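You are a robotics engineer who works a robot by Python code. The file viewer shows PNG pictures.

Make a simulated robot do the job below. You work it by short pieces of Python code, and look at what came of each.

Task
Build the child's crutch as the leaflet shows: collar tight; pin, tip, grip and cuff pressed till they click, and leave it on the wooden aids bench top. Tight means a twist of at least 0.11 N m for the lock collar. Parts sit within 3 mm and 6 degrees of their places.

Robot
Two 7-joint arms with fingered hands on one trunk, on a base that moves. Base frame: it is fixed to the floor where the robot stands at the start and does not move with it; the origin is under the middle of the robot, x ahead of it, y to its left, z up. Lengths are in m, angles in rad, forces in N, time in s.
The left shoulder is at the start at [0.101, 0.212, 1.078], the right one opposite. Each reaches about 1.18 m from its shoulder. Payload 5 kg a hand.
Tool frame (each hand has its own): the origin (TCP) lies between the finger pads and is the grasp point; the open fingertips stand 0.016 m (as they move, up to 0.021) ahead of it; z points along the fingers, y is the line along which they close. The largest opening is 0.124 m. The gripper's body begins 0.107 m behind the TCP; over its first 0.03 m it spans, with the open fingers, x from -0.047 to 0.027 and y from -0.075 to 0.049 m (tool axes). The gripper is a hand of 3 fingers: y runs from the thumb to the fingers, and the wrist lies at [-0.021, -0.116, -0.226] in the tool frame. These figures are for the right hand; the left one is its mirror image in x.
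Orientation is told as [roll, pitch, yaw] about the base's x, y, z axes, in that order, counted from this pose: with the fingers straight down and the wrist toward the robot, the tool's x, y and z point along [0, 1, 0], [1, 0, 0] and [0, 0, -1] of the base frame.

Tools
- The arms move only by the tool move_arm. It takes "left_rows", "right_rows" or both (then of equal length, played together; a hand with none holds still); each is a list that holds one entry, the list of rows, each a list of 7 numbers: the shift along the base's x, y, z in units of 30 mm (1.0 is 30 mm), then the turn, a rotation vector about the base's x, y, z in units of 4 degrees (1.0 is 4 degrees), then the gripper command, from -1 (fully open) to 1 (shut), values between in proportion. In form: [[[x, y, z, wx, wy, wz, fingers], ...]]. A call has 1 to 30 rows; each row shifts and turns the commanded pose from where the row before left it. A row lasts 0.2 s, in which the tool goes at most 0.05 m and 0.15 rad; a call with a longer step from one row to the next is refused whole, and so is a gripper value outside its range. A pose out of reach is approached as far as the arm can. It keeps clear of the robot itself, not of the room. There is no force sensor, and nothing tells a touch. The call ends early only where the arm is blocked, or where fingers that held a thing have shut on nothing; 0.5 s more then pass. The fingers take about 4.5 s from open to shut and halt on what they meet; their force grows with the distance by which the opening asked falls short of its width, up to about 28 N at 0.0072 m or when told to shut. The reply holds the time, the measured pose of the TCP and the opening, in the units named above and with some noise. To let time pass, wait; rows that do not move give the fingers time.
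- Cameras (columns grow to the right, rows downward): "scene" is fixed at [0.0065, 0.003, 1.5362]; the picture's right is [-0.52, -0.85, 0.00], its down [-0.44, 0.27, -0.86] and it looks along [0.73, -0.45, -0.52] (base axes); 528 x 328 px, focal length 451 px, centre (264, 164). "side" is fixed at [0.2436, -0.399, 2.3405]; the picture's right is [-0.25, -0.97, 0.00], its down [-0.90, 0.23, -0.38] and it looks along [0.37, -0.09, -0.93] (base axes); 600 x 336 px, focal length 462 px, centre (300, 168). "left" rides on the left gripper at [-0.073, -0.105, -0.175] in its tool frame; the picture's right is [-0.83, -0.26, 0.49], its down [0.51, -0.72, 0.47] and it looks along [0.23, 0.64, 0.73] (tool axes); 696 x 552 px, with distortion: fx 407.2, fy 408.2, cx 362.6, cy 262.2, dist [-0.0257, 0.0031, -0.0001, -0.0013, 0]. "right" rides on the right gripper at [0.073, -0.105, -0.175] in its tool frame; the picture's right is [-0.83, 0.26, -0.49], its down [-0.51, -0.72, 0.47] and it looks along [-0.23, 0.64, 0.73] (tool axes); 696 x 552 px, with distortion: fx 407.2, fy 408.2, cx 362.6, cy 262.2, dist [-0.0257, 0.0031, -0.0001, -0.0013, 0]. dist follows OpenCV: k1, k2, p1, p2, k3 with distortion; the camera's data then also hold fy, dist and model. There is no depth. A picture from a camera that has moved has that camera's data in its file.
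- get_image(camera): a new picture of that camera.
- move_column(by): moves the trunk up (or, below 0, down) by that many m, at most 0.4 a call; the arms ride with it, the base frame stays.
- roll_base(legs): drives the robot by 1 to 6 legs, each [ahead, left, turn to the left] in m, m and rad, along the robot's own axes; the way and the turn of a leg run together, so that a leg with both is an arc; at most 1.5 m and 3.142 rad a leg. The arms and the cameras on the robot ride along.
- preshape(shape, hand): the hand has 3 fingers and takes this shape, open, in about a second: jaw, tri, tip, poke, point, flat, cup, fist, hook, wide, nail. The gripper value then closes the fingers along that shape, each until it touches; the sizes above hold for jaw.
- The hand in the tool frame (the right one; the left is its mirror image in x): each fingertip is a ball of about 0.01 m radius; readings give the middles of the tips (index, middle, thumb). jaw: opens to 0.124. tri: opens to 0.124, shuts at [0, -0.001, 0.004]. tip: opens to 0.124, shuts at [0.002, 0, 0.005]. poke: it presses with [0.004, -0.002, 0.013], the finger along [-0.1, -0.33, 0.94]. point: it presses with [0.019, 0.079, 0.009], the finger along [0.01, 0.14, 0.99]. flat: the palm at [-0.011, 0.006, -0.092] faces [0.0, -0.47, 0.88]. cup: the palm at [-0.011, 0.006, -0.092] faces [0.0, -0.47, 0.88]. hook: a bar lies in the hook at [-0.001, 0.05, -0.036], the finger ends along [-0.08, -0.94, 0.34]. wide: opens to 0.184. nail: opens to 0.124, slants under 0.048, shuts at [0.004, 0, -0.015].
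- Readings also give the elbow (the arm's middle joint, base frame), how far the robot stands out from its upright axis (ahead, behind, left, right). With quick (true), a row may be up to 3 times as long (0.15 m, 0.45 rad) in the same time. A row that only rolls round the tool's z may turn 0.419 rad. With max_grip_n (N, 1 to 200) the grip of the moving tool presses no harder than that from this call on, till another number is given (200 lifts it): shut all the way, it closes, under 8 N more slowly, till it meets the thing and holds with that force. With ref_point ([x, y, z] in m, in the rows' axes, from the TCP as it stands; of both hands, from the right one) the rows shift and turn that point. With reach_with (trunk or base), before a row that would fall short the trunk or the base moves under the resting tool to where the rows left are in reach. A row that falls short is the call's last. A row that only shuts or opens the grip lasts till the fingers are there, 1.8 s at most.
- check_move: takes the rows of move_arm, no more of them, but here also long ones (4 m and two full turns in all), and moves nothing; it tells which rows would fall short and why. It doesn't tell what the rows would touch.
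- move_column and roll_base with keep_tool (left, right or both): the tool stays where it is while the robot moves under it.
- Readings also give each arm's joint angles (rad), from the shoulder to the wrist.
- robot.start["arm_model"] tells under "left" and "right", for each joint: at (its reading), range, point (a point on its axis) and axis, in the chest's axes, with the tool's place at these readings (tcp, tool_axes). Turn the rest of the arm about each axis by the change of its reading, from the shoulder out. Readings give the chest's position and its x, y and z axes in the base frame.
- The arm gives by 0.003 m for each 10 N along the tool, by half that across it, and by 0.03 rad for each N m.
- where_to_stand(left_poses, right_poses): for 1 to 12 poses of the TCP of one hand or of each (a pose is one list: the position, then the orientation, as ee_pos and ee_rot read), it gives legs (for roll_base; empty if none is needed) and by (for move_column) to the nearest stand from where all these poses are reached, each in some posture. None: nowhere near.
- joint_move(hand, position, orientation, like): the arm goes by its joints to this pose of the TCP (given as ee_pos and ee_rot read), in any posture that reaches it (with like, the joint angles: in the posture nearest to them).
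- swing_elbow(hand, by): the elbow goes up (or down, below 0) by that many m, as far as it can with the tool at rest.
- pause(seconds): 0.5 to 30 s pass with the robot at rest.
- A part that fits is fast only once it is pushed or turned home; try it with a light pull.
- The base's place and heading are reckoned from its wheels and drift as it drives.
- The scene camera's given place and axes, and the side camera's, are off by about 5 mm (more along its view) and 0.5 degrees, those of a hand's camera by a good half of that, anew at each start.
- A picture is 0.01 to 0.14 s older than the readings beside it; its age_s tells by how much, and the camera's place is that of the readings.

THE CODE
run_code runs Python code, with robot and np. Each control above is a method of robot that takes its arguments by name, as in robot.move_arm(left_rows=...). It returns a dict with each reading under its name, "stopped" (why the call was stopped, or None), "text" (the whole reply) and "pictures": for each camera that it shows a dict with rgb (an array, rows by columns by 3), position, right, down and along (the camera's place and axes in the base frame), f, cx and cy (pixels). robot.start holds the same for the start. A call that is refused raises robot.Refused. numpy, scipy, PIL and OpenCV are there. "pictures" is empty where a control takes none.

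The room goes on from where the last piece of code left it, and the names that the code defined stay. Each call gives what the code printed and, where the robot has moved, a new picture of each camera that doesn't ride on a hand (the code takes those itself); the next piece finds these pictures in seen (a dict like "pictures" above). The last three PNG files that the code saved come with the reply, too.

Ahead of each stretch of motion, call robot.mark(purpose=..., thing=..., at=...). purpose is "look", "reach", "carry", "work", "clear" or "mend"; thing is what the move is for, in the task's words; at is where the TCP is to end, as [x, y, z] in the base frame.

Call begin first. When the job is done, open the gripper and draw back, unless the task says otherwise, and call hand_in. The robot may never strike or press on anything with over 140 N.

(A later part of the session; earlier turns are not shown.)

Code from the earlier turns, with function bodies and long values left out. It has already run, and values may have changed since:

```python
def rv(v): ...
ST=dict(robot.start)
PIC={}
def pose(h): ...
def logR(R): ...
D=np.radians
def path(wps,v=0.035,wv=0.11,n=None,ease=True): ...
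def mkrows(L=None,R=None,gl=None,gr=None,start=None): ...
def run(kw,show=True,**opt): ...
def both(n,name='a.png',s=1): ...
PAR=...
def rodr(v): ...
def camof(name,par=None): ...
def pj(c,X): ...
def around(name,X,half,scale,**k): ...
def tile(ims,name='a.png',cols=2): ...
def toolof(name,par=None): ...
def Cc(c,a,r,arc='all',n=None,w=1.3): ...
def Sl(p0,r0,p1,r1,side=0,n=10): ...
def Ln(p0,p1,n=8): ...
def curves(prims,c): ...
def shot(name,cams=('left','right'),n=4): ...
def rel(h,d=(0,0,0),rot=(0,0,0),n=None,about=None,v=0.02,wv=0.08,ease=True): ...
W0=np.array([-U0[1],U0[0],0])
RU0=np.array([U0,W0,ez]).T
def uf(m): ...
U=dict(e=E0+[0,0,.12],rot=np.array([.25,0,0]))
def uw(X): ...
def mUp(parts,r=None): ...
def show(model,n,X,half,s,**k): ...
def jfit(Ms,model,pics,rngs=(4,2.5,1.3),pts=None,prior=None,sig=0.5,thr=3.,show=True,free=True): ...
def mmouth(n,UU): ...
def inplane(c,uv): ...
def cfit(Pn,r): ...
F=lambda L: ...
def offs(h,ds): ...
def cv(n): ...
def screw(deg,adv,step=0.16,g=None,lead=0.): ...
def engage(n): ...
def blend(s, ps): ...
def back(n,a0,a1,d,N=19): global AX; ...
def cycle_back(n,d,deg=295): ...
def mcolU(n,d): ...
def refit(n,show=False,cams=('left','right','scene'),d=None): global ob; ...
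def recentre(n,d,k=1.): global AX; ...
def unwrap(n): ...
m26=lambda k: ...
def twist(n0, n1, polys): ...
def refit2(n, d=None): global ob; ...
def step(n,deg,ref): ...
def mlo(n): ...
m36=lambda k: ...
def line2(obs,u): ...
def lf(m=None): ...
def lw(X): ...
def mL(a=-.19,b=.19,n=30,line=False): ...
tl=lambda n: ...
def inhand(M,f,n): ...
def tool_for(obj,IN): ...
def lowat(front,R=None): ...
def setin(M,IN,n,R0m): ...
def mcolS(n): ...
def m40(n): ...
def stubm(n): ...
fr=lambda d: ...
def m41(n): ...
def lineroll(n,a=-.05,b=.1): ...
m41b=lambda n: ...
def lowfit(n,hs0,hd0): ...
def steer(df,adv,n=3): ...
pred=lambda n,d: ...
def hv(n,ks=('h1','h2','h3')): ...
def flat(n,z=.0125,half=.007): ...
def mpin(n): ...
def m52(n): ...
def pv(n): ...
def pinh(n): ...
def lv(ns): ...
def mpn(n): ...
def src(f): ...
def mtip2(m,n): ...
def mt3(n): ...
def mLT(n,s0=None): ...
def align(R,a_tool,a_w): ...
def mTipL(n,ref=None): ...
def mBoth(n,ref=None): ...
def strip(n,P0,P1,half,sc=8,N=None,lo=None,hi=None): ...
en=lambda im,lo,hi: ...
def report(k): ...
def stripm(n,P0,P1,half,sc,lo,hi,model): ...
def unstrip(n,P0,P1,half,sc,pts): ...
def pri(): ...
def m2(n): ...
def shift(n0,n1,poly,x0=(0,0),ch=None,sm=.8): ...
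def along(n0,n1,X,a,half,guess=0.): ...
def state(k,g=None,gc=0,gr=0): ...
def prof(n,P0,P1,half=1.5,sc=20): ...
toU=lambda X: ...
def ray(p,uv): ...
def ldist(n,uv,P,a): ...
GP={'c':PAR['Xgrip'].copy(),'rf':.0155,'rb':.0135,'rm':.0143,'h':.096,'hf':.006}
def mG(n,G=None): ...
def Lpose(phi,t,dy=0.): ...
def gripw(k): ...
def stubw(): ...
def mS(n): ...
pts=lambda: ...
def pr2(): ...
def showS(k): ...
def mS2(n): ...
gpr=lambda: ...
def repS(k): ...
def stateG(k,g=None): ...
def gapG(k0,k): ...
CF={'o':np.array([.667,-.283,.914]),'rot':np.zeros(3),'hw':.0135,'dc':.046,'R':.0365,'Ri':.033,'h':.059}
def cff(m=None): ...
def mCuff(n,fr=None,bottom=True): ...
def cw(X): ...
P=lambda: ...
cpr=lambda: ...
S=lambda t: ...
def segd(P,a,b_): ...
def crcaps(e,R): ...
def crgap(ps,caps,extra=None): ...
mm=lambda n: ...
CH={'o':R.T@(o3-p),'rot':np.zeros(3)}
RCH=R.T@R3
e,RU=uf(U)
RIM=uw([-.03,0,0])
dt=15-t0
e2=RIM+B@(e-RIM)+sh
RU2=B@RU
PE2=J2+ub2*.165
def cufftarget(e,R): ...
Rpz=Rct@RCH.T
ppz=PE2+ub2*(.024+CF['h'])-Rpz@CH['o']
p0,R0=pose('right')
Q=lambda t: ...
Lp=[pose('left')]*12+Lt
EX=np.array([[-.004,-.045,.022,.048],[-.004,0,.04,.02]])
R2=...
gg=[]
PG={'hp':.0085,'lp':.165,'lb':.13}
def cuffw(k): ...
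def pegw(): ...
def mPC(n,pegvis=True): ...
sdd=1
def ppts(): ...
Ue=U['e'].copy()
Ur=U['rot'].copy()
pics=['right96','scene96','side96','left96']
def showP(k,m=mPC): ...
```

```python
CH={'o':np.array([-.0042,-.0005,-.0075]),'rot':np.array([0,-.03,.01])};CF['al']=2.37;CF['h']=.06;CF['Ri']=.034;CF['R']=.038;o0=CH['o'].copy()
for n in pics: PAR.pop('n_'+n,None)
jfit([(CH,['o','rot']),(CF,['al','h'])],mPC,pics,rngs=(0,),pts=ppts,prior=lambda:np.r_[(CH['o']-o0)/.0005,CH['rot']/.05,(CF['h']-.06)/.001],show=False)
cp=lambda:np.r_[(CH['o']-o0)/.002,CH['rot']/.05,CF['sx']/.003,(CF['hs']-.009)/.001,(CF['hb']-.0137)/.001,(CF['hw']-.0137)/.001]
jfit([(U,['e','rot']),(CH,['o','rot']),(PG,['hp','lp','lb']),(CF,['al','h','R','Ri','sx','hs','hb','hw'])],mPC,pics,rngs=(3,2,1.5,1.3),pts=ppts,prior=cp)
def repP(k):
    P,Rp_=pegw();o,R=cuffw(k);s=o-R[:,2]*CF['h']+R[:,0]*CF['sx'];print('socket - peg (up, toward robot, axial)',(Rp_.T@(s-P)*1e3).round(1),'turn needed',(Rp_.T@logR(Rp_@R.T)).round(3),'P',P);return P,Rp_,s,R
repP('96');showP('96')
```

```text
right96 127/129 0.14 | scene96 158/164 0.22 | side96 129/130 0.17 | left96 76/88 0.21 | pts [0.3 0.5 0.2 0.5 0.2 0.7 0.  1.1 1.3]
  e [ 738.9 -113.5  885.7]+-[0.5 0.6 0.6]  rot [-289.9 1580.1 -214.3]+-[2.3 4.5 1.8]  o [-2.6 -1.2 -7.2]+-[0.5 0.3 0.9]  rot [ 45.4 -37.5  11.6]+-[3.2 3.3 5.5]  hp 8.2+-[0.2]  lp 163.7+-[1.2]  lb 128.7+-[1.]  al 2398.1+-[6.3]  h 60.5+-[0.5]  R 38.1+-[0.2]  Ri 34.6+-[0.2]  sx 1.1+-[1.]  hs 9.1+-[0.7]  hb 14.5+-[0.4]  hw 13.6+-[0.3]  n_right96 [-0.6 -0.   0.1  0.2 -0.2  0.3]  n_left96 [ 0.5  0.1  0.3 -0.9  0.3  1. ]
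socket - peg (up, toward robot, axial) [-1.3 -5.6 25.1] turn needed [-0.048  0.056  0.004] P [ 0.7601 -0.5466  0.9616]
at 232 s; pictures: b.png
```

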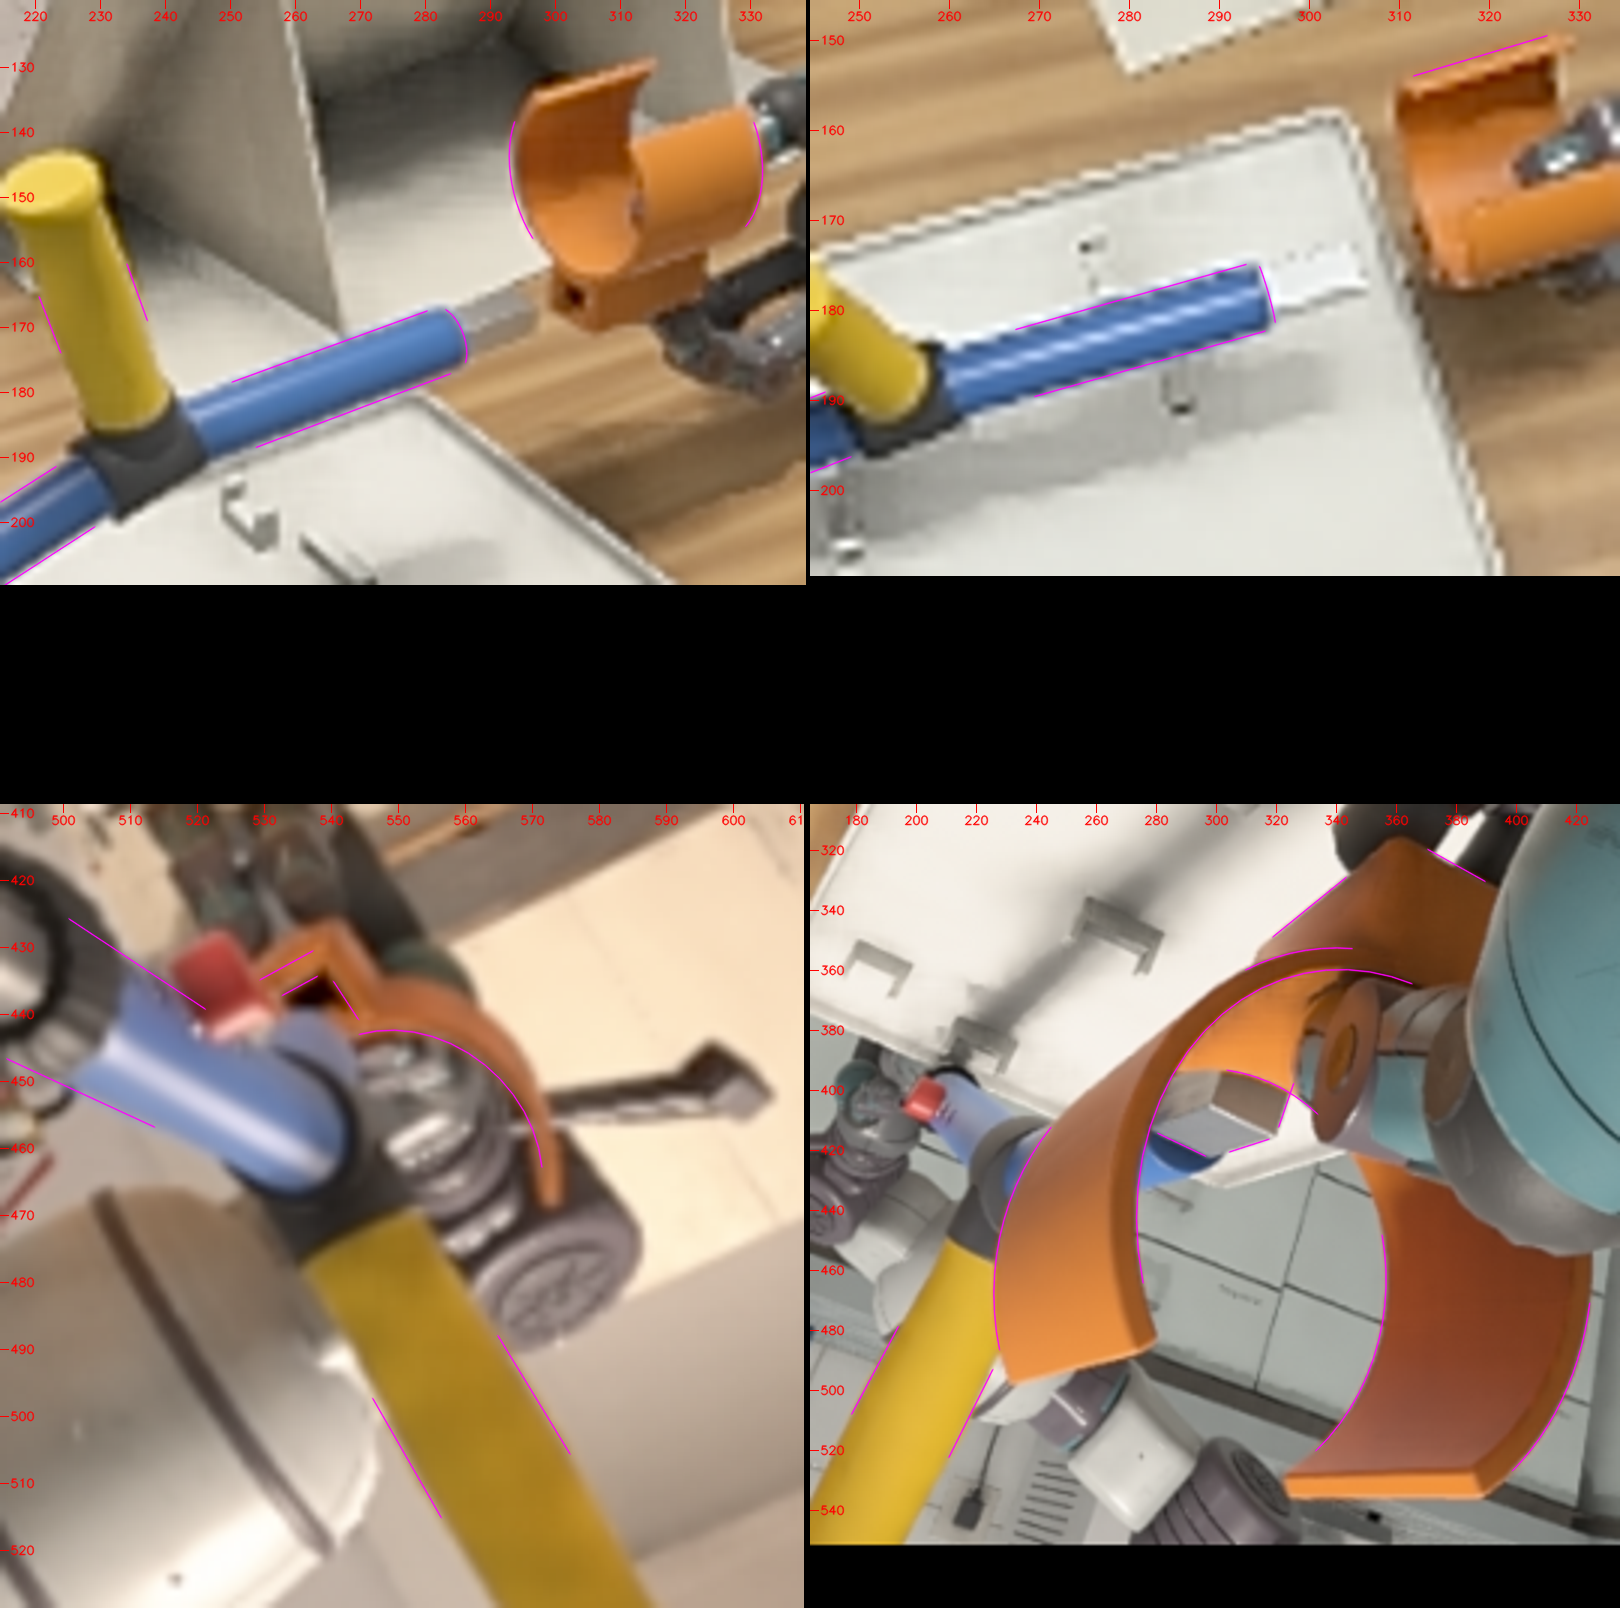

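```python
CF['sx']=0.;CF['hs']=.0085
P,Rp_,s,Rc_=repP('96');p,R=toolof('right96');p0,R0=pose('right');A=Rp_@Rc_.T
pt=P+Rp_[:,2]*.0035+A@(p-s)+(p0-p);Rt=A@R0
robot.mark(purpose='work',thing='cuff',at=list(map(float,pt-Rp_[:,2]*.039)))
run(mkrows(R=path([(p0,R0),(pt+Rp_[:,2]*.008,Rt),(pt,Rt)],n=5)),max_grip_n=200)
shot('97',cams=('left','right','scene','side'),n=10)
pics=['right97','scene97','side97','left97'];o1=CH['o'].copy();r1=CH['rot'].copy();Ue=U['e'].copy();Ur=U['rot'].copy()
tile([around('right97',(310,400),(36,28),11,gain=1.3),show(mPC,'right97',(310,400),(36,28),11,gain=1.3),around('scene97',(293,165),(25,20),16,gain=1.4),show(mPC,'left97',(543,442),(32,25),12.4,gain=1.3)],'a.png');repP('97');
```

```text
socket - peg (up, toward robot, axial) [-2.4 -5.6 25. ] turn needed [-0.048  0.056  0.004] P [ 0.7601 -0.5466  0.9616]
t 233.7 stopped: None
right [0.7651, -0.6032, 0.9588] [-0.887, 1.511, -2.421] w 0.0206 q [1.332, 1.021, -0.932, 1.196, 2.138, -1.527, 1.581] elb [0.3159, -0.8235, 1.1262]
right joints allow a turn about the tool's z of : [0.698, -2.967]
socket - peg (up, toward robot, axial) [-0.4 -0.1  3.1] turn needed [-0.002 -0.002  0.001] P [ 0.7601 -0.5466  0.9616]
at 234 s; pictures: scene, side, a.png
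```

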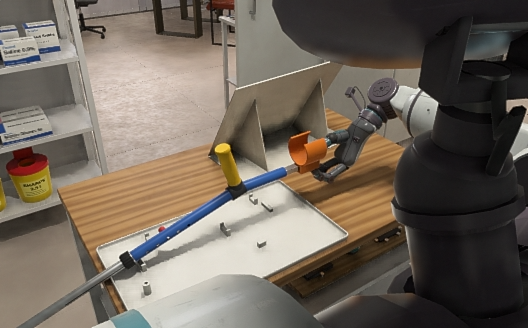

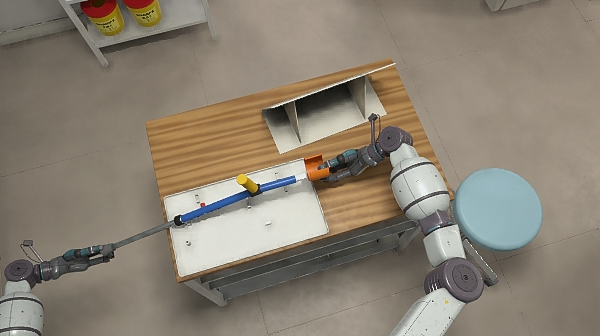

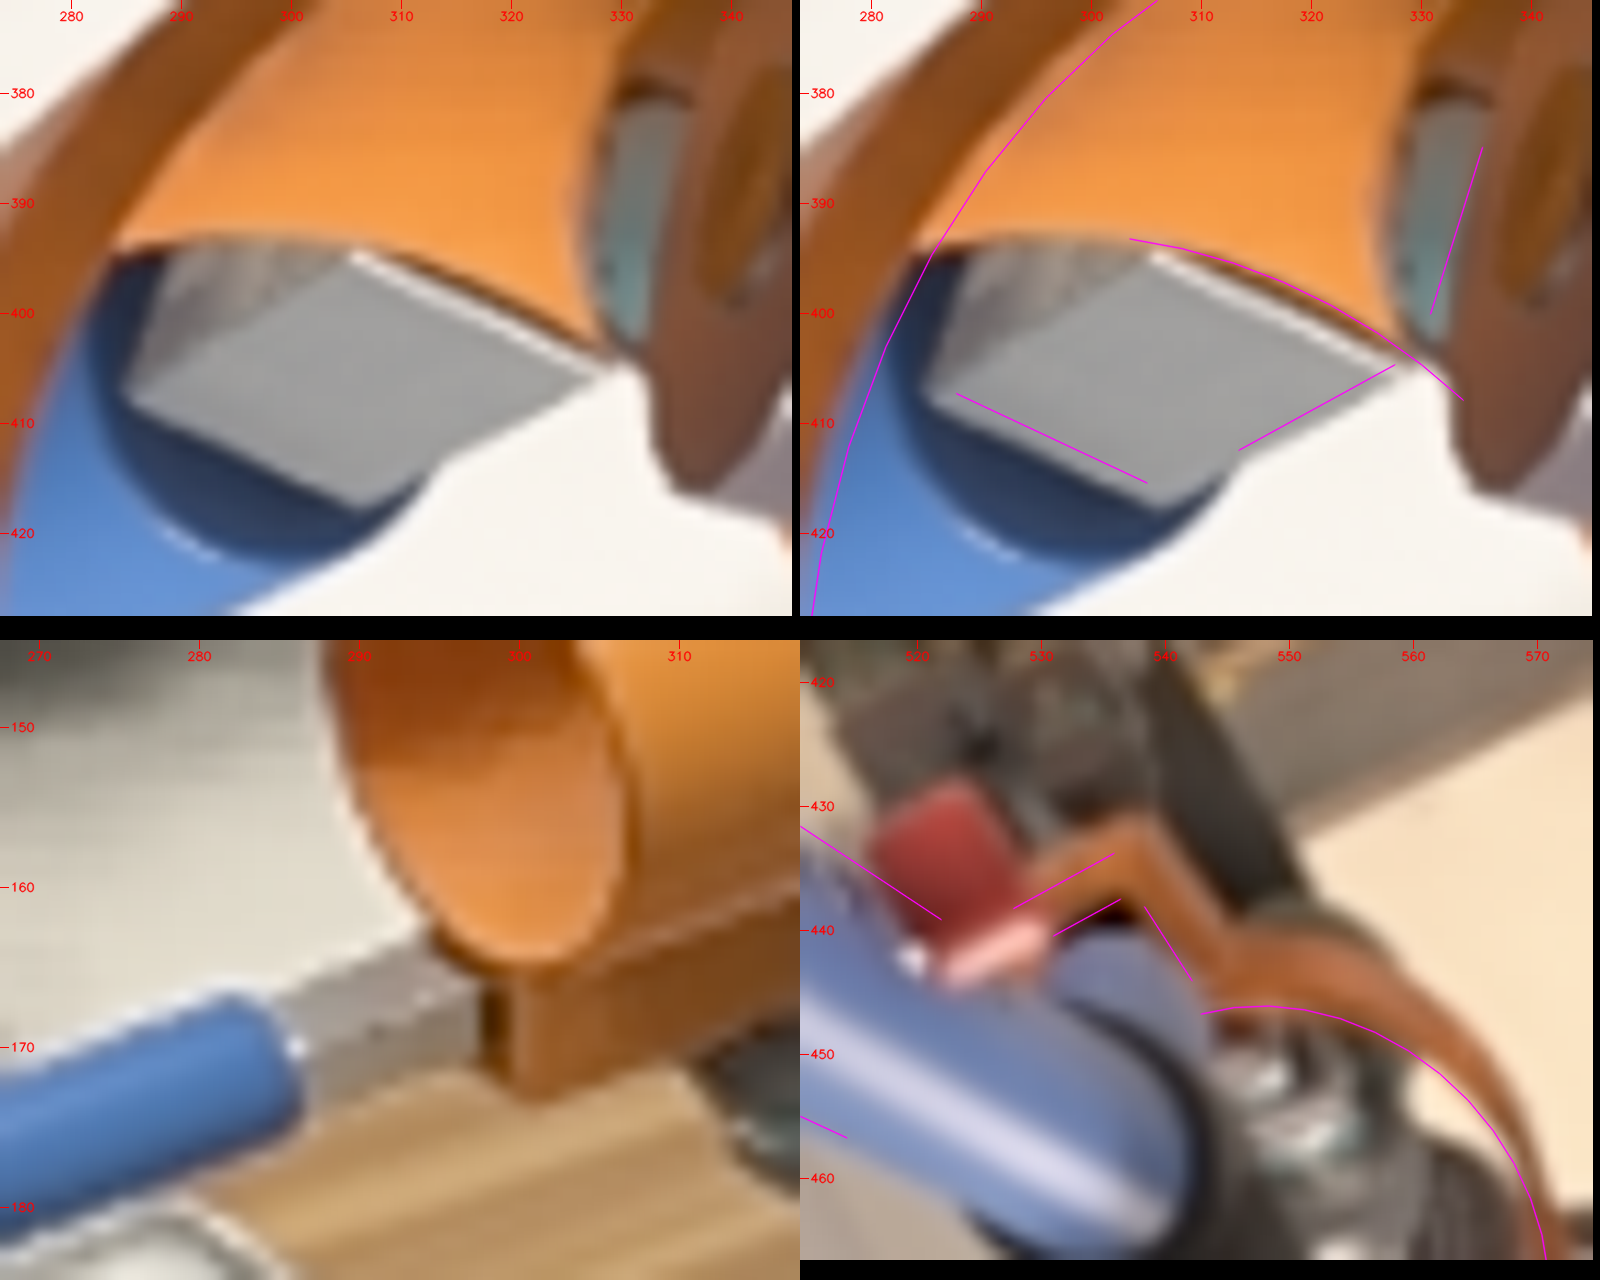

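```python
def mPC2(n):
    out=mPC(n,False)
    if PIC[n]['cam']=='right':
        P,Rp_=pegw();px,py,pz=Rp_.T;hp=PG['hp'];Lb=PG['lp']-PG['lb']
        out+=[Ln(P+py*hp+px*hp-pz*.004,P+py*hp+px*hp-pz*.022,8),Ln(P-pz*Lb+px*hp-py*.006,P-pz*Lb+px*hp+py*.007,8),Ln(P-pz*Lb-py*hp-px*.004,P-pz*Lb-py*hp+px*.007,6)]
    return out
def pp97():
    P,Rp_=pegw();px,py,pz=Rp_.T;hp=PG['hp'];Lb=PG['lp']-PG['lb']
    return [('right97',P+px*hp-py*hp-pz*Lb,np.array([284.8,407.7]),.6),('right97',P+px*hp+py*hp-pz*Lb,np.array([306.3,418]),.6),('right97',P+px*hp-py*hp,np.array([305.3,394.5]),.8)]
jfit([(U,['e','rot']),(CH,['o','rot'])],mPC2,pics,rngs=(3,2,1.3),pts=pp97,prior=lambda:np.r_[(CH['o']-o1)/.0005,(CH['rot']-r1)/.01,(U['e']-Ue)/.0005,(U['rot']-Ur)/.002])
P,Rp_,s,Rc_=repP('97')
```

```text
right97 127/130 0.15 | scene97 156/164 0.23 | side97 129/130 0.16 | left97 74/88 0.28 | pts [0.3 0.1 0.5]
  e [ 738.6 -113.3  885.9]+-[0.3 0.3 0.4]  rot [-290.5 1578.7 -215.8]+-[1.3 1.7 1.1]  o [-2.5 -1.  -7.4]+-[0.2 0.1 0.2]  rot [ 48.2 -46.2  30.4]+-[2.5 1.7 3.1]  n_right97 [ 0.  -1.   0.   0.2  0.2 -0.4]  n_left97 [ 0.4  0.  -0.   0.4  0.6  0.3]
socket - peg (up, toward robot, axial) [-1.2 -0.2  4.4] turn needed [-0.011  0.002  0.022] P [ 0.7595 -0.5463  0.9623]
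at 234 s; pictures: none, as the robot has not moved
```

```python
p,R=toolof('right97');p0,R0=pose('right');A=rv(Rp_@np.array([-.009,.001,.016]));pz=Rp_[:,2].copy();P97=P.copy();S97=s.copy();Rp97=Rp_.copy()
pt=s+Rp_@np.array([.0011,.0002,0])+A@(p-s)+(p0-p);Rt=A@R0
run(mkrows(R=[(pt-pz*x,Rt) for x in (.001,.0035,.006,.009,.014)]));cc=14
shot('98',cams=('left','right','scene','side'),n=6)
def stateC(k,g,gc=0):
    cu=along('scene97','scene'+k,S97+Rp97@np.array([.058,0,.03]),-pz,(16,9),g);cr=along('scene97','scene'+k,uw([.28,0,0]),-pz,9,gc);cu2=along('side97','side'+k,S97+Rp97@np.array([.06,-.02,.02]),-pz,(10,5),g);cr2=along('side97','side'+k,uw([.28,0,0]),-pz,7,gc)
    print('cmd',cc,'hand %.1f'%((toolof('right97')[0]-toolof('right'+k)[0])@pz*1e3),'| cuff',cu,cu2,'| crutch',cr,cr2,'| depth %.1f %.1f'%(cu[0]-cr[0]-4.4,cu2[0]-cr2[0]-4.4),'| cuff in R',shift('right97','right'+k,(345,312,385,330)).round(1),shift('right97','right'+k,(262,470,284,490)).round(1),ST['right_gripper_width'],'| foot in L',shift('left97','left'+k,[(360,310),(372,322),(384,325),(384,355),(362,355)]).round(2),ST['left_gripper_width'])
    tile([around('right'+k,(320,400),(90,90),3.1,gain=1.3),around('scene'+k,(290,165),(35,35),8,gain=1.4),around('left'+k,(390,370),(90,90),3.1,gain=1.3)],'a.png',cols=3)
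stateC('98',13)
```

```text
t 235.2 stopped: None
right [0.7635, -0.5929, 0.9596] [-0.593, 1.523, -2.14] w 0.0202 q [1.314, 1.033, -0.922, 1.241, 2.136, -1.485, 1.595] elb [0.3096, -0.8255, 1.1246]
right joints allow a turn about the tool's z of : [0.873, -3.142]
cmd 14 hand 10.7 | cuff (7.69, -0.16) (9.03, -0.64) | crutch (4.25, -0.0) (4.57, -0.15) | depth -1.0 0.1 | cuff in R [-0.6 -0.3] [3.3 2.2] 0.0202 | foot in L [-0.36 -0.13] 0.0263
at 235 s; pictures: scene, side, a.png
```

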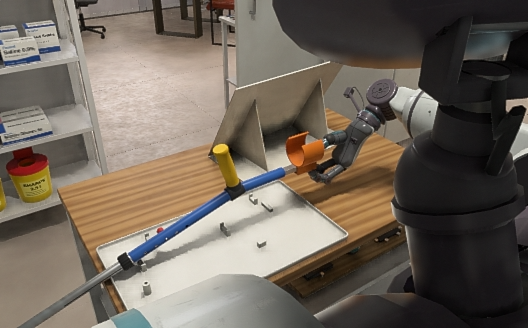

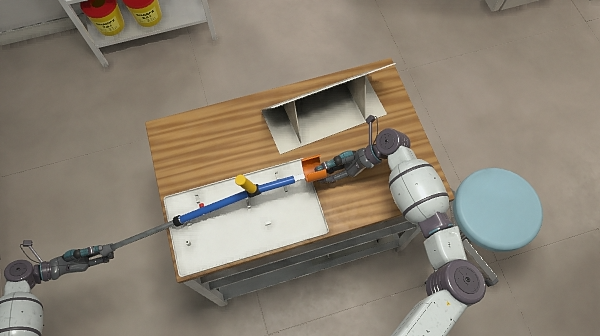

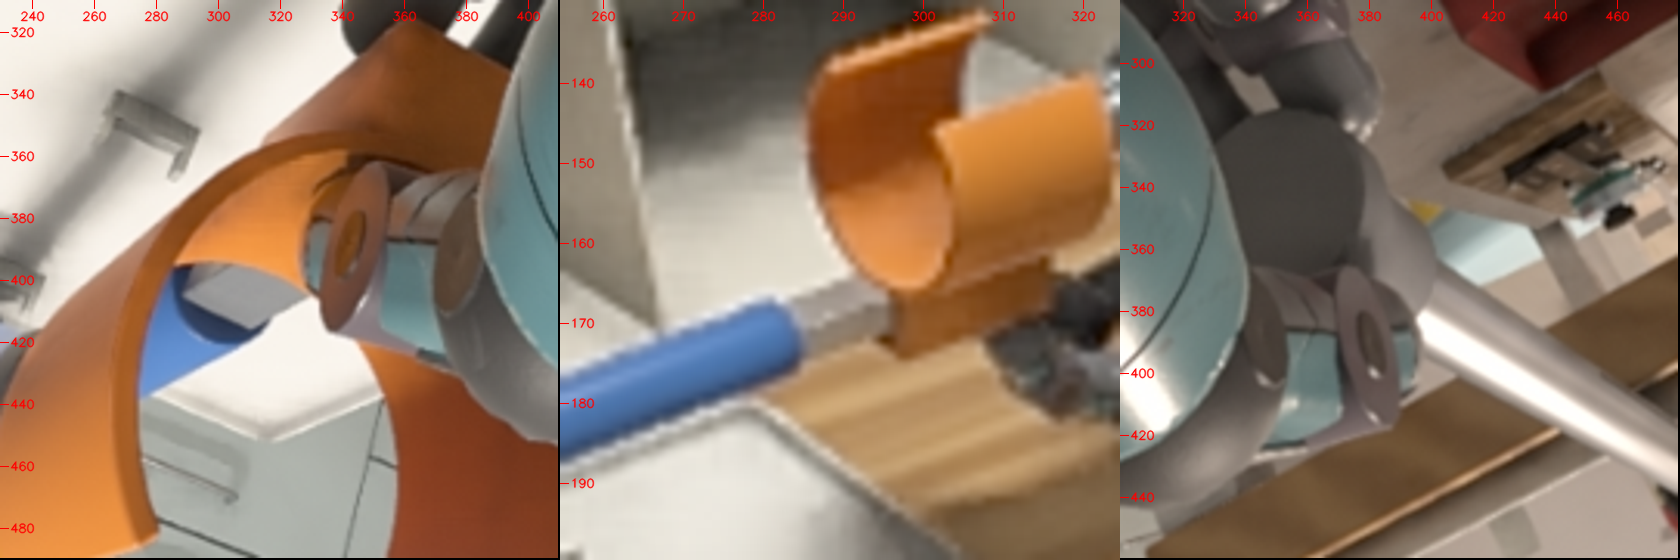

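```python
o97=CH['o'].copy();r97=CH['rot'].copy();Ue97=U['e'].copy();Ur97=U['rot'].copy()
U['e']=U['e']-uf(U)[1][:,0]*.0044;Ue=U['e'].copy();CH['rot']=CH['rot']+[0,-.03,0]
def mPC2(n):
    out=mPC(n,False)
    if PIC[n]['cam']=='right':
        P,Rp_=pegw();px,py,pz=Rp_.T;hp=PG['hp'];Lb=PG['lp']-PG['lb']
        out+=[Ln(P+py*hp+px*hp-pz*.006,P+py*hp+px*hp-pz*.022,8),Ln(P-pz*Lb+px*hp-py*.006,P-pz*Lb+px*hp+py*.007,8),Ln(P-pz*Lb-py*hp-px*.002,P-pz*Lb-py*hp+px*.007,6)]
    return out
pics=['right98','scene98','side98','left98']
jfit([(U,['e','rot']),(CH,['o','rot'])],mPC2,pics,rngs=(4,3,2,1.3),prior=lambda:np.r_[(CH['o']-o97)/.001,(CH['rot']-r97)/.04,(U['e']-Ue)/.001,(U['rot']-Ur97)/.004])
repP('98')
def mSock(n):
    o,R=cuffw(n[-2:]);x,y,z=R.T;s=o-z*CF['h']+x*CF['sx'];hs=CF['hs'];P,Rp_=pegw();px,py,pz=Rp_.T;hp=PG['hp'];sq=[(1,1),(1,-1),(-1,-1),(-1,1),(1,1)];f=o-z*CF['h']
    return [Ln(s+x*hs*a[0]+y*hs*a[1],s+x*hs*c[0]+y*hs*c[1]) for a,c in zip(sq,sq[1:])]+[Ln(P+px*hp*a[0]+py*hp*a[1],P+px*hp*a[0]+py*hp*a[1]-pz*.035) for a in sq[:4]]+[Ln(f-x*CF['hb']+y*CF['hw'],f-x*CF['hb']+y*CF['hw']+z*.06),Ln(f-x*CF['hb']+y*CF['hw'],f+x*.009+y*CF['hw']),Ln(f-x*CF['hb']+y*CF['hw'],f-x*CF['hb']-y*CF['hw']),Cc(f+x*CF['dc'],z,CF['Ri'],(-2.3,2.3,-x),40)]
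tile([show(mPC2,'right98',(310,400),(36,28),11,gain=1.3),show(mSock,'right98',(310,400),(36,28),11,gain=1.3),show(mSock,'scene98',(293,165),(25,20),16,gain=1.4),show(mPC,'left98',(543,442),(32,25),12.4,gain=1.3)],'a.png')
tile([around('scene'+k,c_,(14,12),20,gain=1.5) for k,c_ in(('96',(302,164)),('97',(296,167)),('98',(293,168)))]+[around('left'+k,c_,(14,12),20,gain=1.5) for k,c_ in(('96',(540,437)),('97',(538,440)),('98',(538,440)))],'b.png',cols=3)
```

```text
right98 127/130 0.14 | scene98 158/164 0.25 | side98 127/130 0.13 | left98 77/88 0.32
  e [ 738.1 -109.   884.9]+-[0.4 0.4 0.5]  rot [-293.2 1576.5 -219.5]+-[1.8 2.6 1.4]  o [-2.6 -0.9 -7.6]+-[0.2 0.1 0.2]  rot [ 60.  -43.2  16.3]+-[2.7 1.7 3.3]  n_right98 [ 0.5 -0.5  0.5  0.3 -0.1  0.8]  n_left98 [ 0.2  0.  -0.   0.5  0.5 -0.9]
socket - peg (up, toward robot, axial) [-0.3 -0.4 -0.9] turn needed [ 0.003  0.016 -0.011] P [ 0.7587 -0.5417  0.9632]
at 235 s; pictures: a.png, b.png
```

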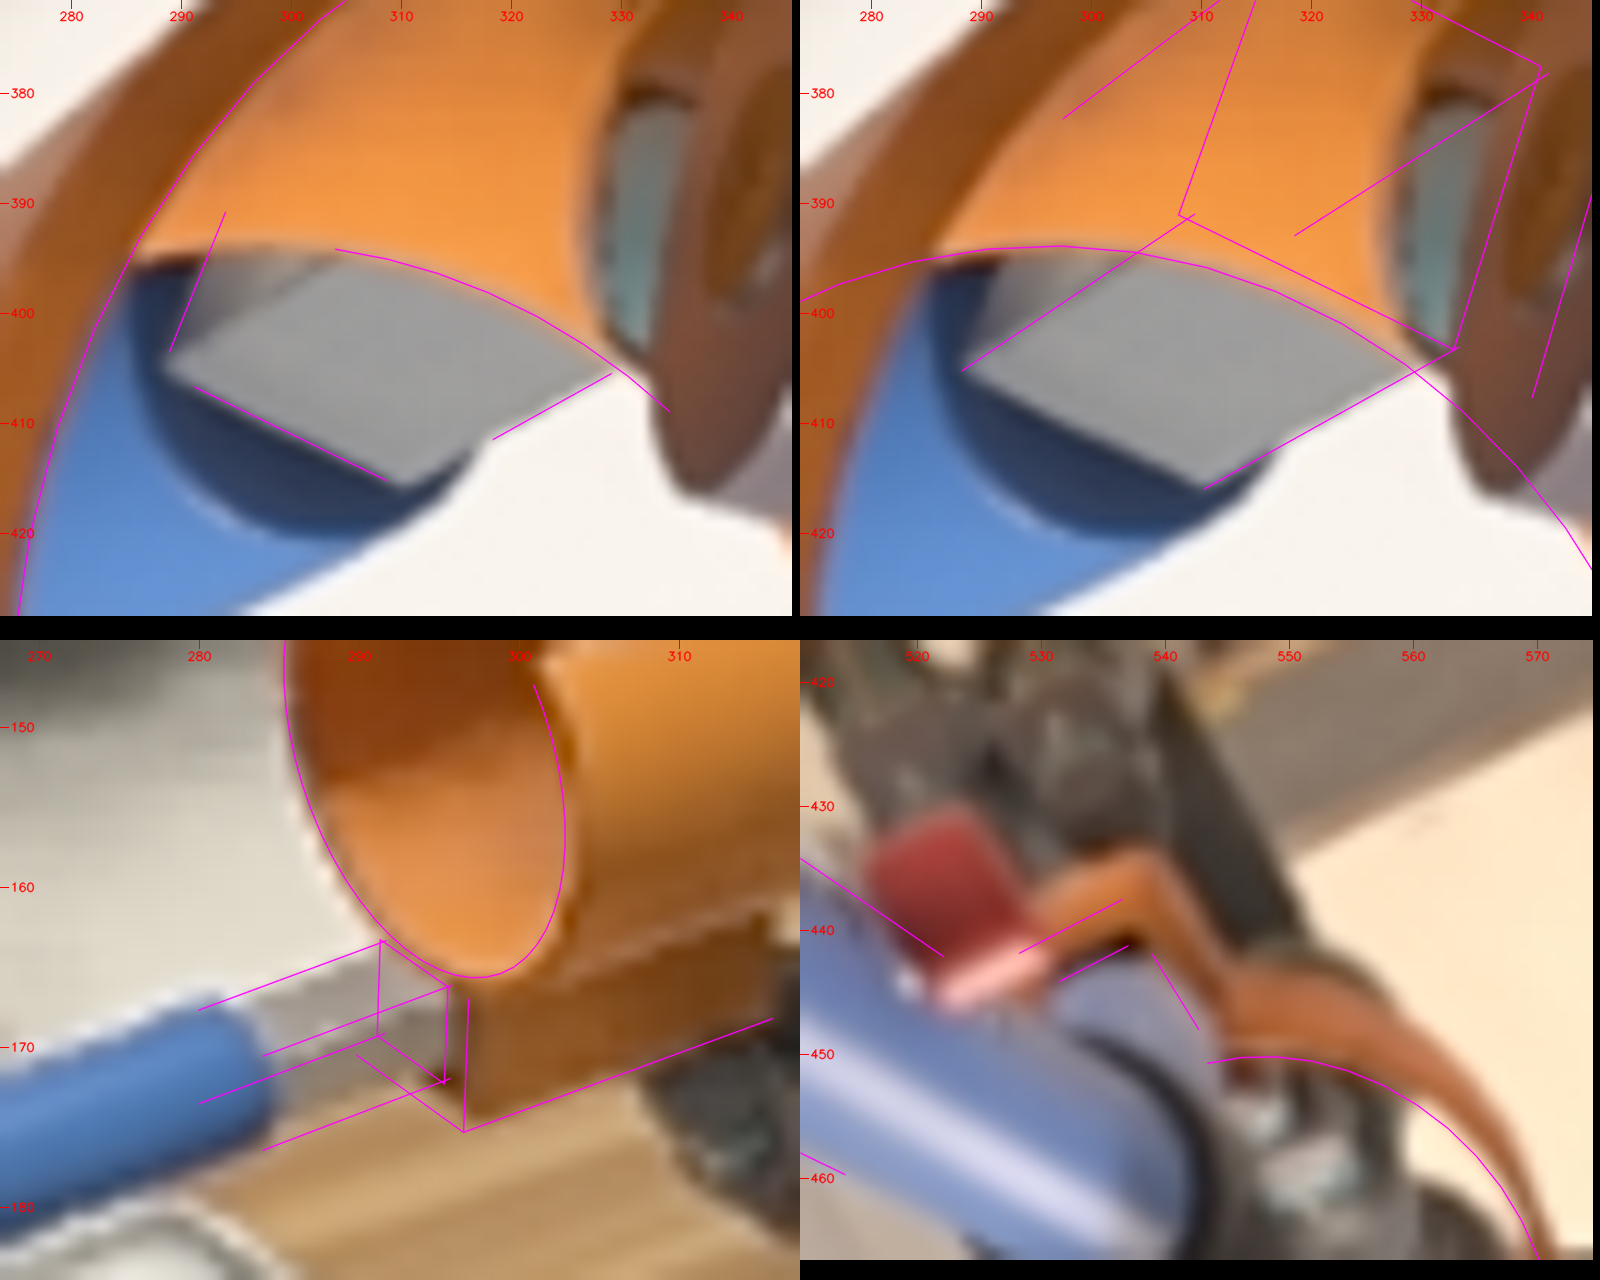

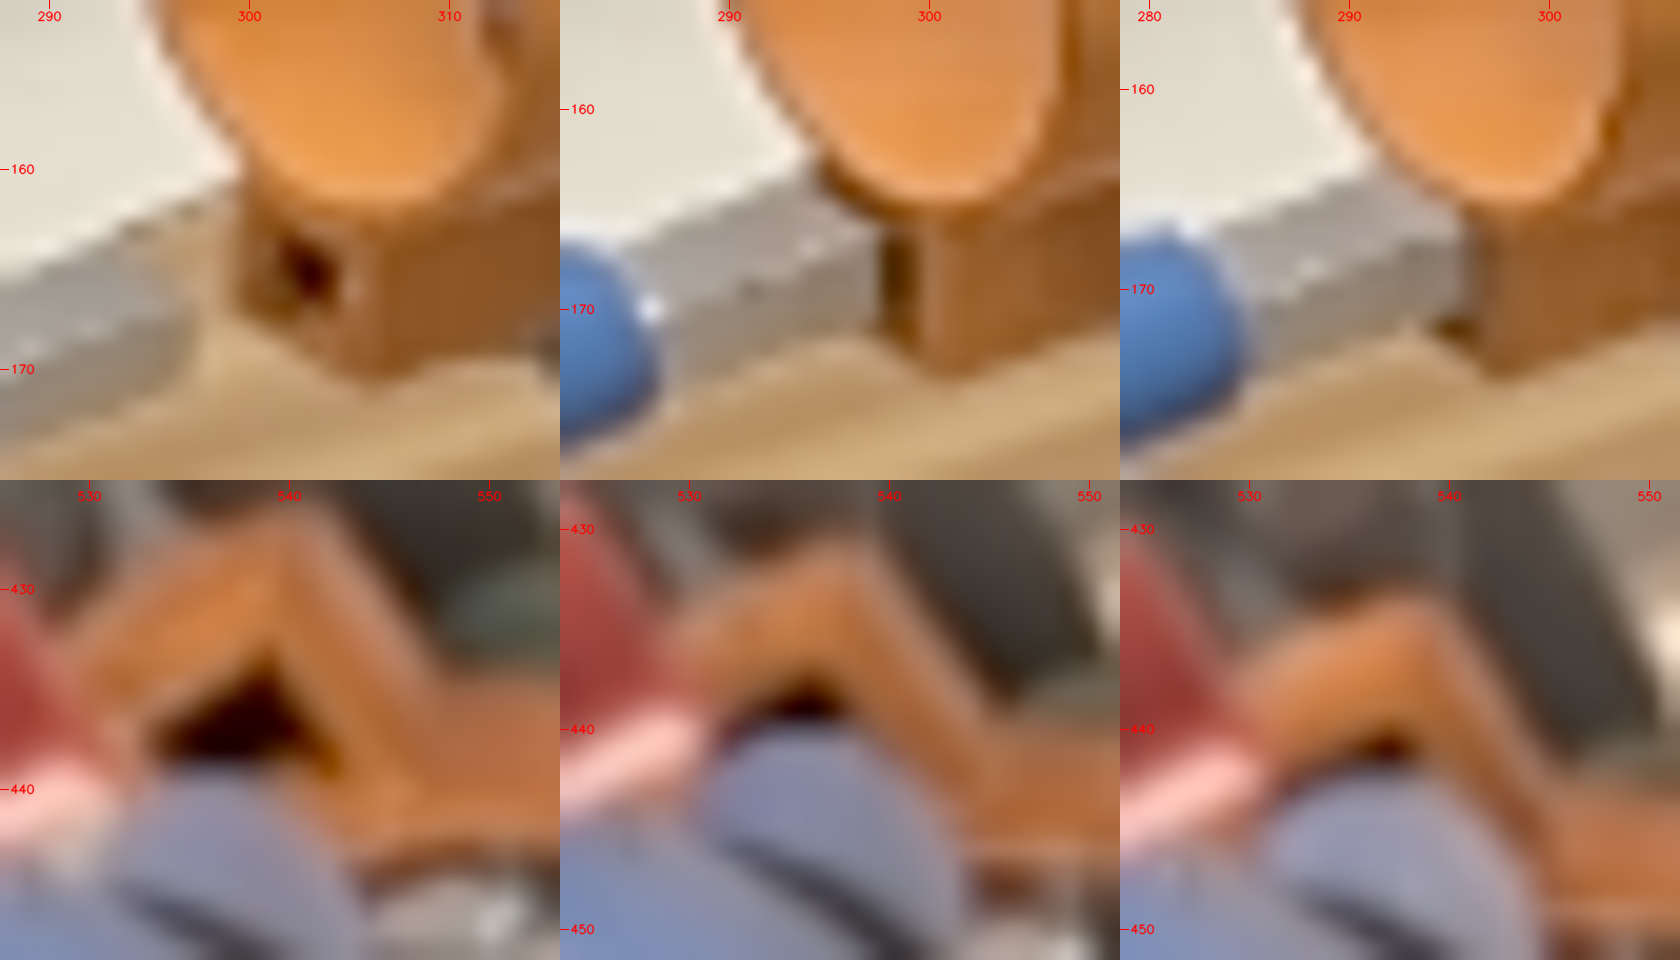

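```python
CF['sx']=-.0021;up=Rp97@np.array([.0022,.0004,0])
robot.mark(purpose='mend',thing='cuff',at=list(map(float,pose('right')[0]+up)))
run(mkrows(R=offs('right',[pz*.006,pz*.011+up*.3,pz*.0115+up,pz*.009+up,pz*.0065+up,pz*.0035+up,up])))
shot('99',cams=('left','right','scene','side'),n=6);stateC('99',12,2)
```

```text
t 237.1 stopped: None
right [0.7641, -0.5898, 0.9633] [-0.606, 1.523, -2.148] w 0.0197 q [1.312, 1.031, -0.916, 1.248, 2.133, -1.487, 1.604] elb [0.3075, -0.8255, 1.1218]
right joints allow a turn about the tool's z of : [0.873, -3.142]
cmd 14 hand 14.4 | cuff (11.32, 0.14) (13.35, -0.83) | crutch (1.8, -0.74) (1.83, -0.6) | depth 5.1 7.1 | cuff in R [-0.9  0.6] [4.4 4.8] 0.0197 | foot in L [-0.37 -0.09] 0.0265
at 237 s; pictures: scene, side, a.png
```

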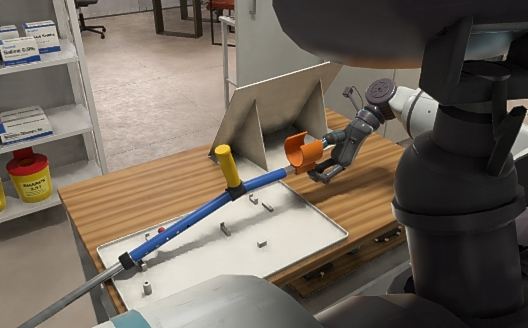

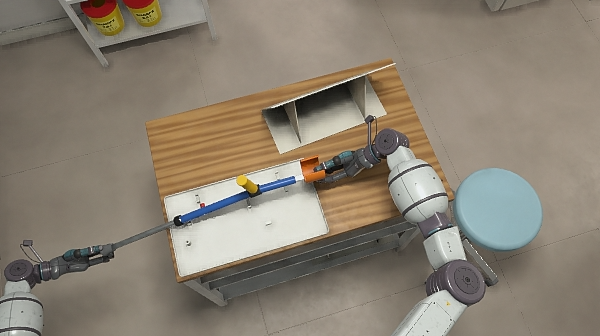

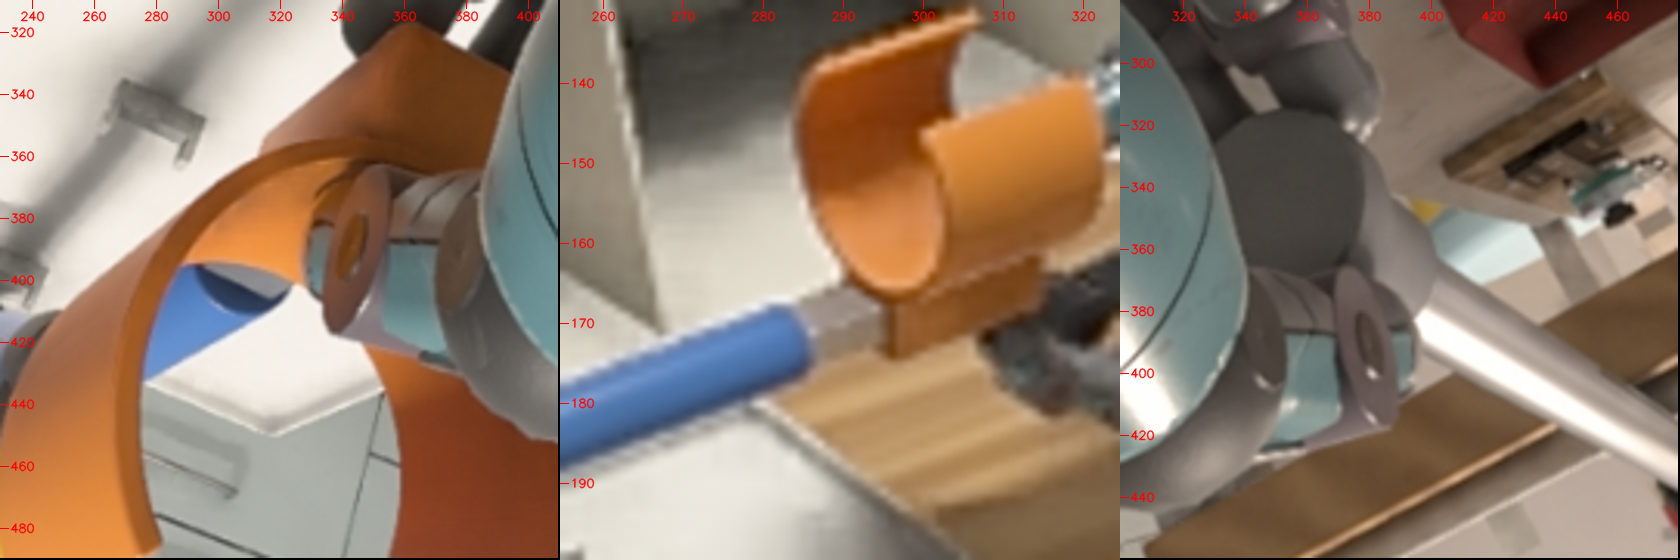

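```python
def mPC3(n):
    out=mPC(n,False);P,Rp_=pegw();px,py,pz_=Rp_.T;Lb=PG['lp']-PG['lb']
    if PIC[n]['cam']=='right': out+=[Sl(P-pz_*(Lb+.003),U['r'],P-pz_*(Lb+.06),U['r'],side=sdr,n=12)]
    if PIC[n]['cam']=='left': out=out[:-3]
    return out
def fitC(k,adv):
    global sdr
    U['e']=U['e']-uf(U)[1][:,0]*adv;Ue=U['e'].copy();Ur=U['rot'].copy();o_=CH['o'].copy();r_=CH['rot'].copy()
    P,Rp_=pegw();c=camof('right'+k);sdr=max((1,-1),key=lambda s_:pj(c,curves([Sl(P-Rp_[:,2]*.04,.0123,P-Rp_[:,2]*.09,.0123,side=s_)],c)[0])[0,1])
    jfit([(U,['e','rot']),(CH,['o','rot'])],mPC3,[c+k for c in('right','scene','side','left')],rngs=(5,3,2,1.3),prior=lambda:np.r_[(CH['o']-o_)/.002,(CH['rot']-r_)/.04,(U['e']-Ue)/.002,(U['rot']-Ur)/.01]);return repP(k)
P,Rp_,s,Rc_=fitC('99',-.0026);print(ST['right_fingertips']);showP('99',mPC3)
```

```text
right99 119/120 0.16 | scene99 159/164 0.23 | side99 124/130 0.12 | left99 59/70 0.26
  e [ 738.1 -111.6  884.3]+-[0.5 0.5 0.6]  rot [-289.7 1567.9 -217.4]+-[2.5 5.1 1.8]  o [-3.  -1.3 -7.2]+-[0.2 0.1 0.2]  rot [ 43.  -44.2   2.5]+-[2.7 1.7 3.4]  n_right99 [-0.5 -0.7  0.   0.1 -0.1  0.3]  n_left99 [ 0.1  0.1  0.4 -0.6  0.2 -0.1]
socket - peg (up, toward robot, axial) [ 0.7 -0.4 -7.7] turn needed [-0.001 -0.004 -0.014] P [ 0.7583 -0.5445  0.9613]
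[[0.0078, 0.0178, 0.0048], [-0.0166, 0.0201, 0.0048], [-0.0004, -0.0201, 0.0029]]
at 237 s; pictures: b.png
```

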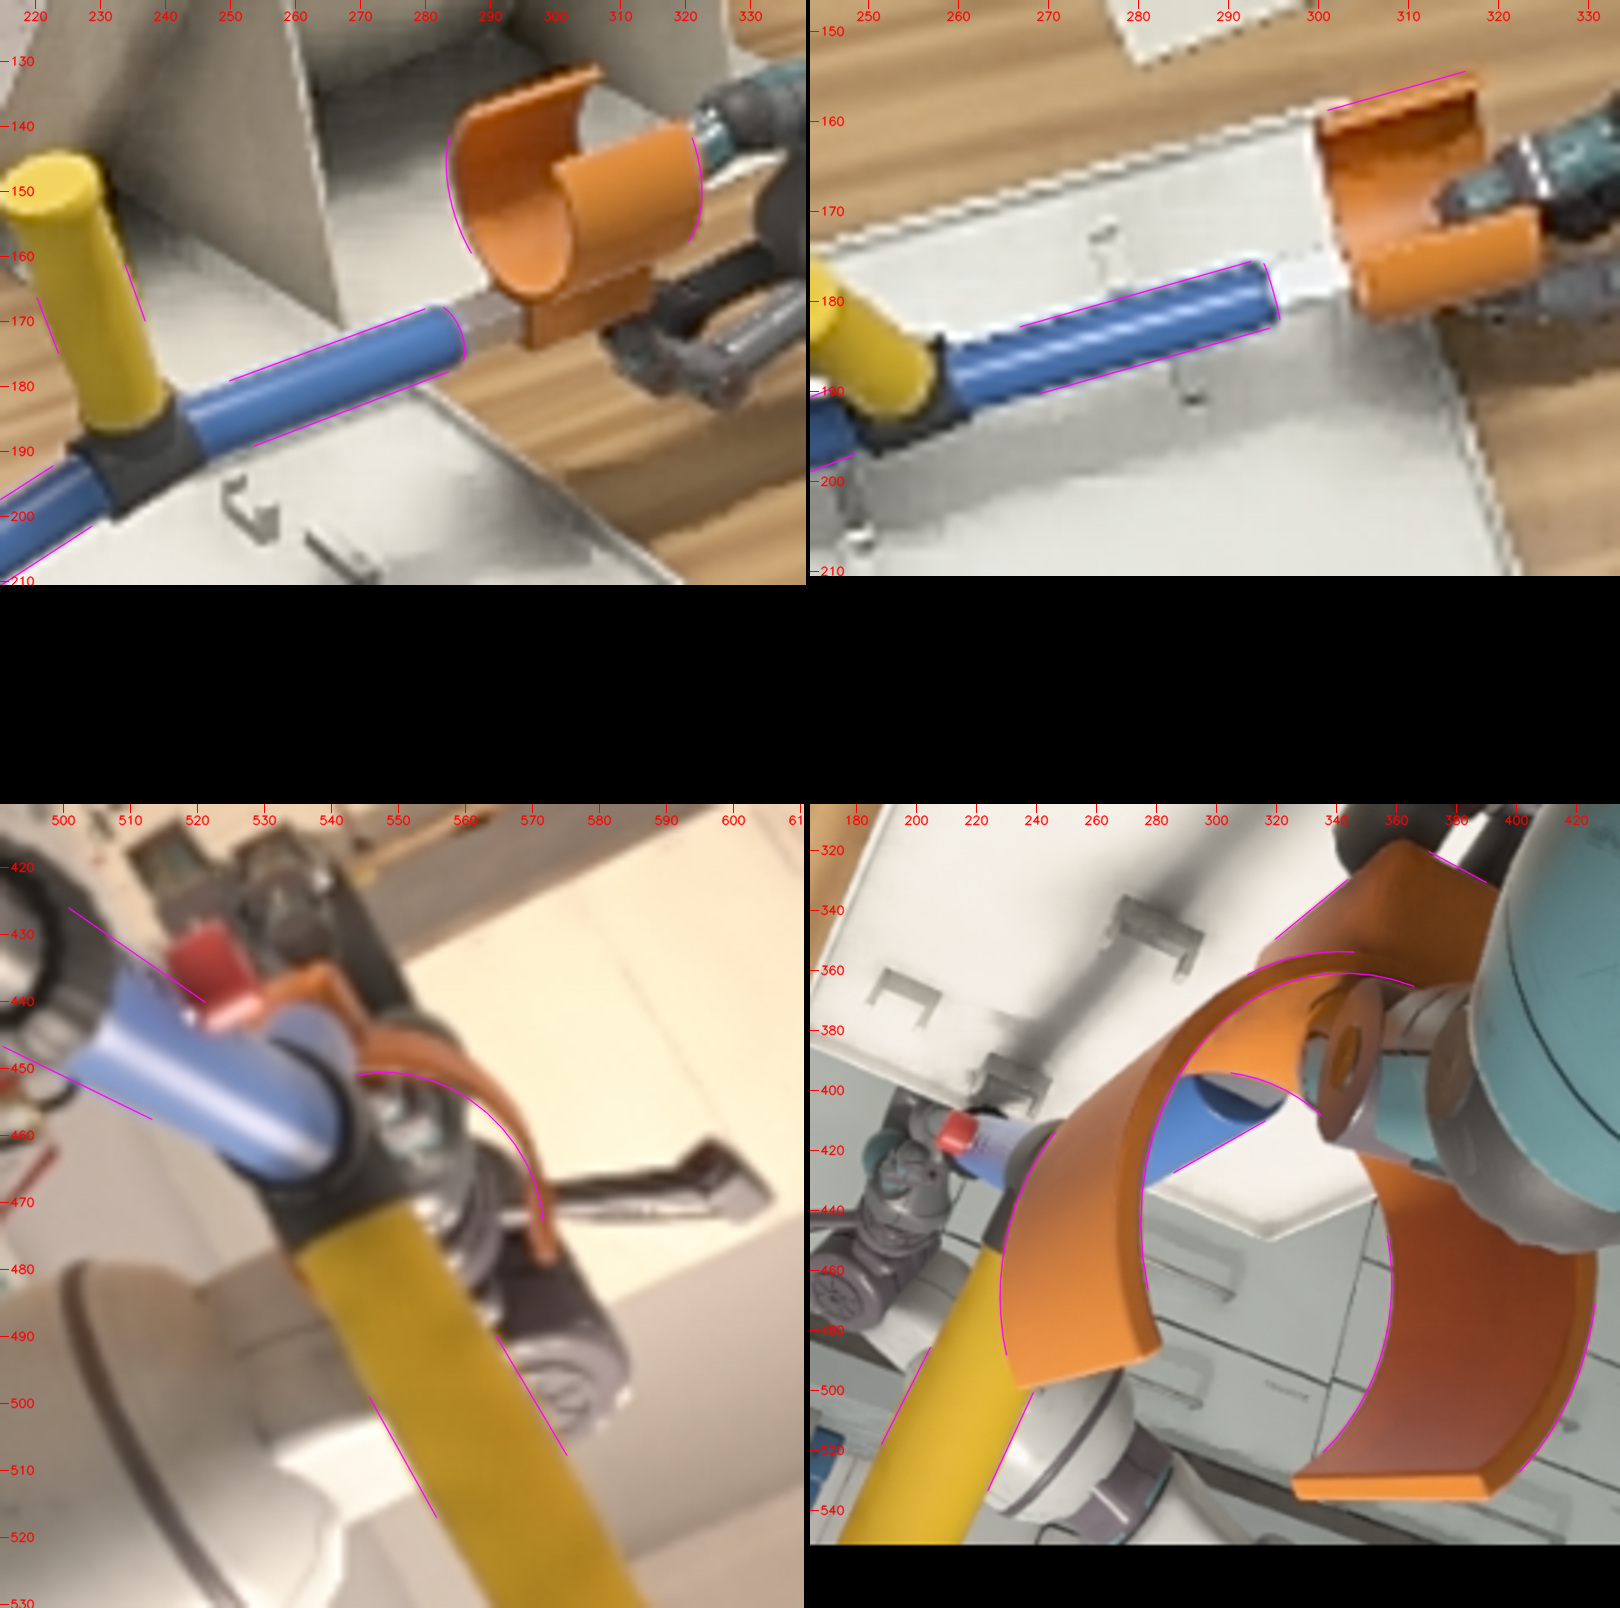

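```python
pz=Rp_[:,2].copy();p0,R0=pose('right')
robot.mark(purpose='work',thing='cuff',at=list(map(float,p0-pz*.028)))
run(mkrows(R=rel('right',-pz*.027,-pz*.01,n=6,about=s)));cc+=27
shot('a0',cams=('left','right','scene','side'),n=6);stateC('a0',36,5);print(ST['right_fingertips'])
```

```text
t 238.6 stopped: None
right [0.763, -0.5629, 0.963] [-0.745, 1.515, -2.291] w 0.0197 q [1.306, 1.023, -0.916, 1.302, 2.122, -1.456, 1.656] elb [0.3103, -0.8247, 1.1215]
right joints allow a turn about the tool's z of : [0.873, -3.142]
cmd 41 hand 41.0 | cuff (38.2, 0.21) (39.47, -0.71) | crutch (1.78, -0.63) (1.71, -0.51) | depth 32.0 33.4 | cuff in R [-0.9  0.6] [5.8 6.5] 0.0197 | foot in L [-0.4  -0.16] 0.0265
[[0.0078, 0.0178, 0.0048], [-0.0166, 0.0201, 0.0048], [-0.0004, -0.0201, 0.0029]]
at 239 s; pictures: scene, side, a.png
```

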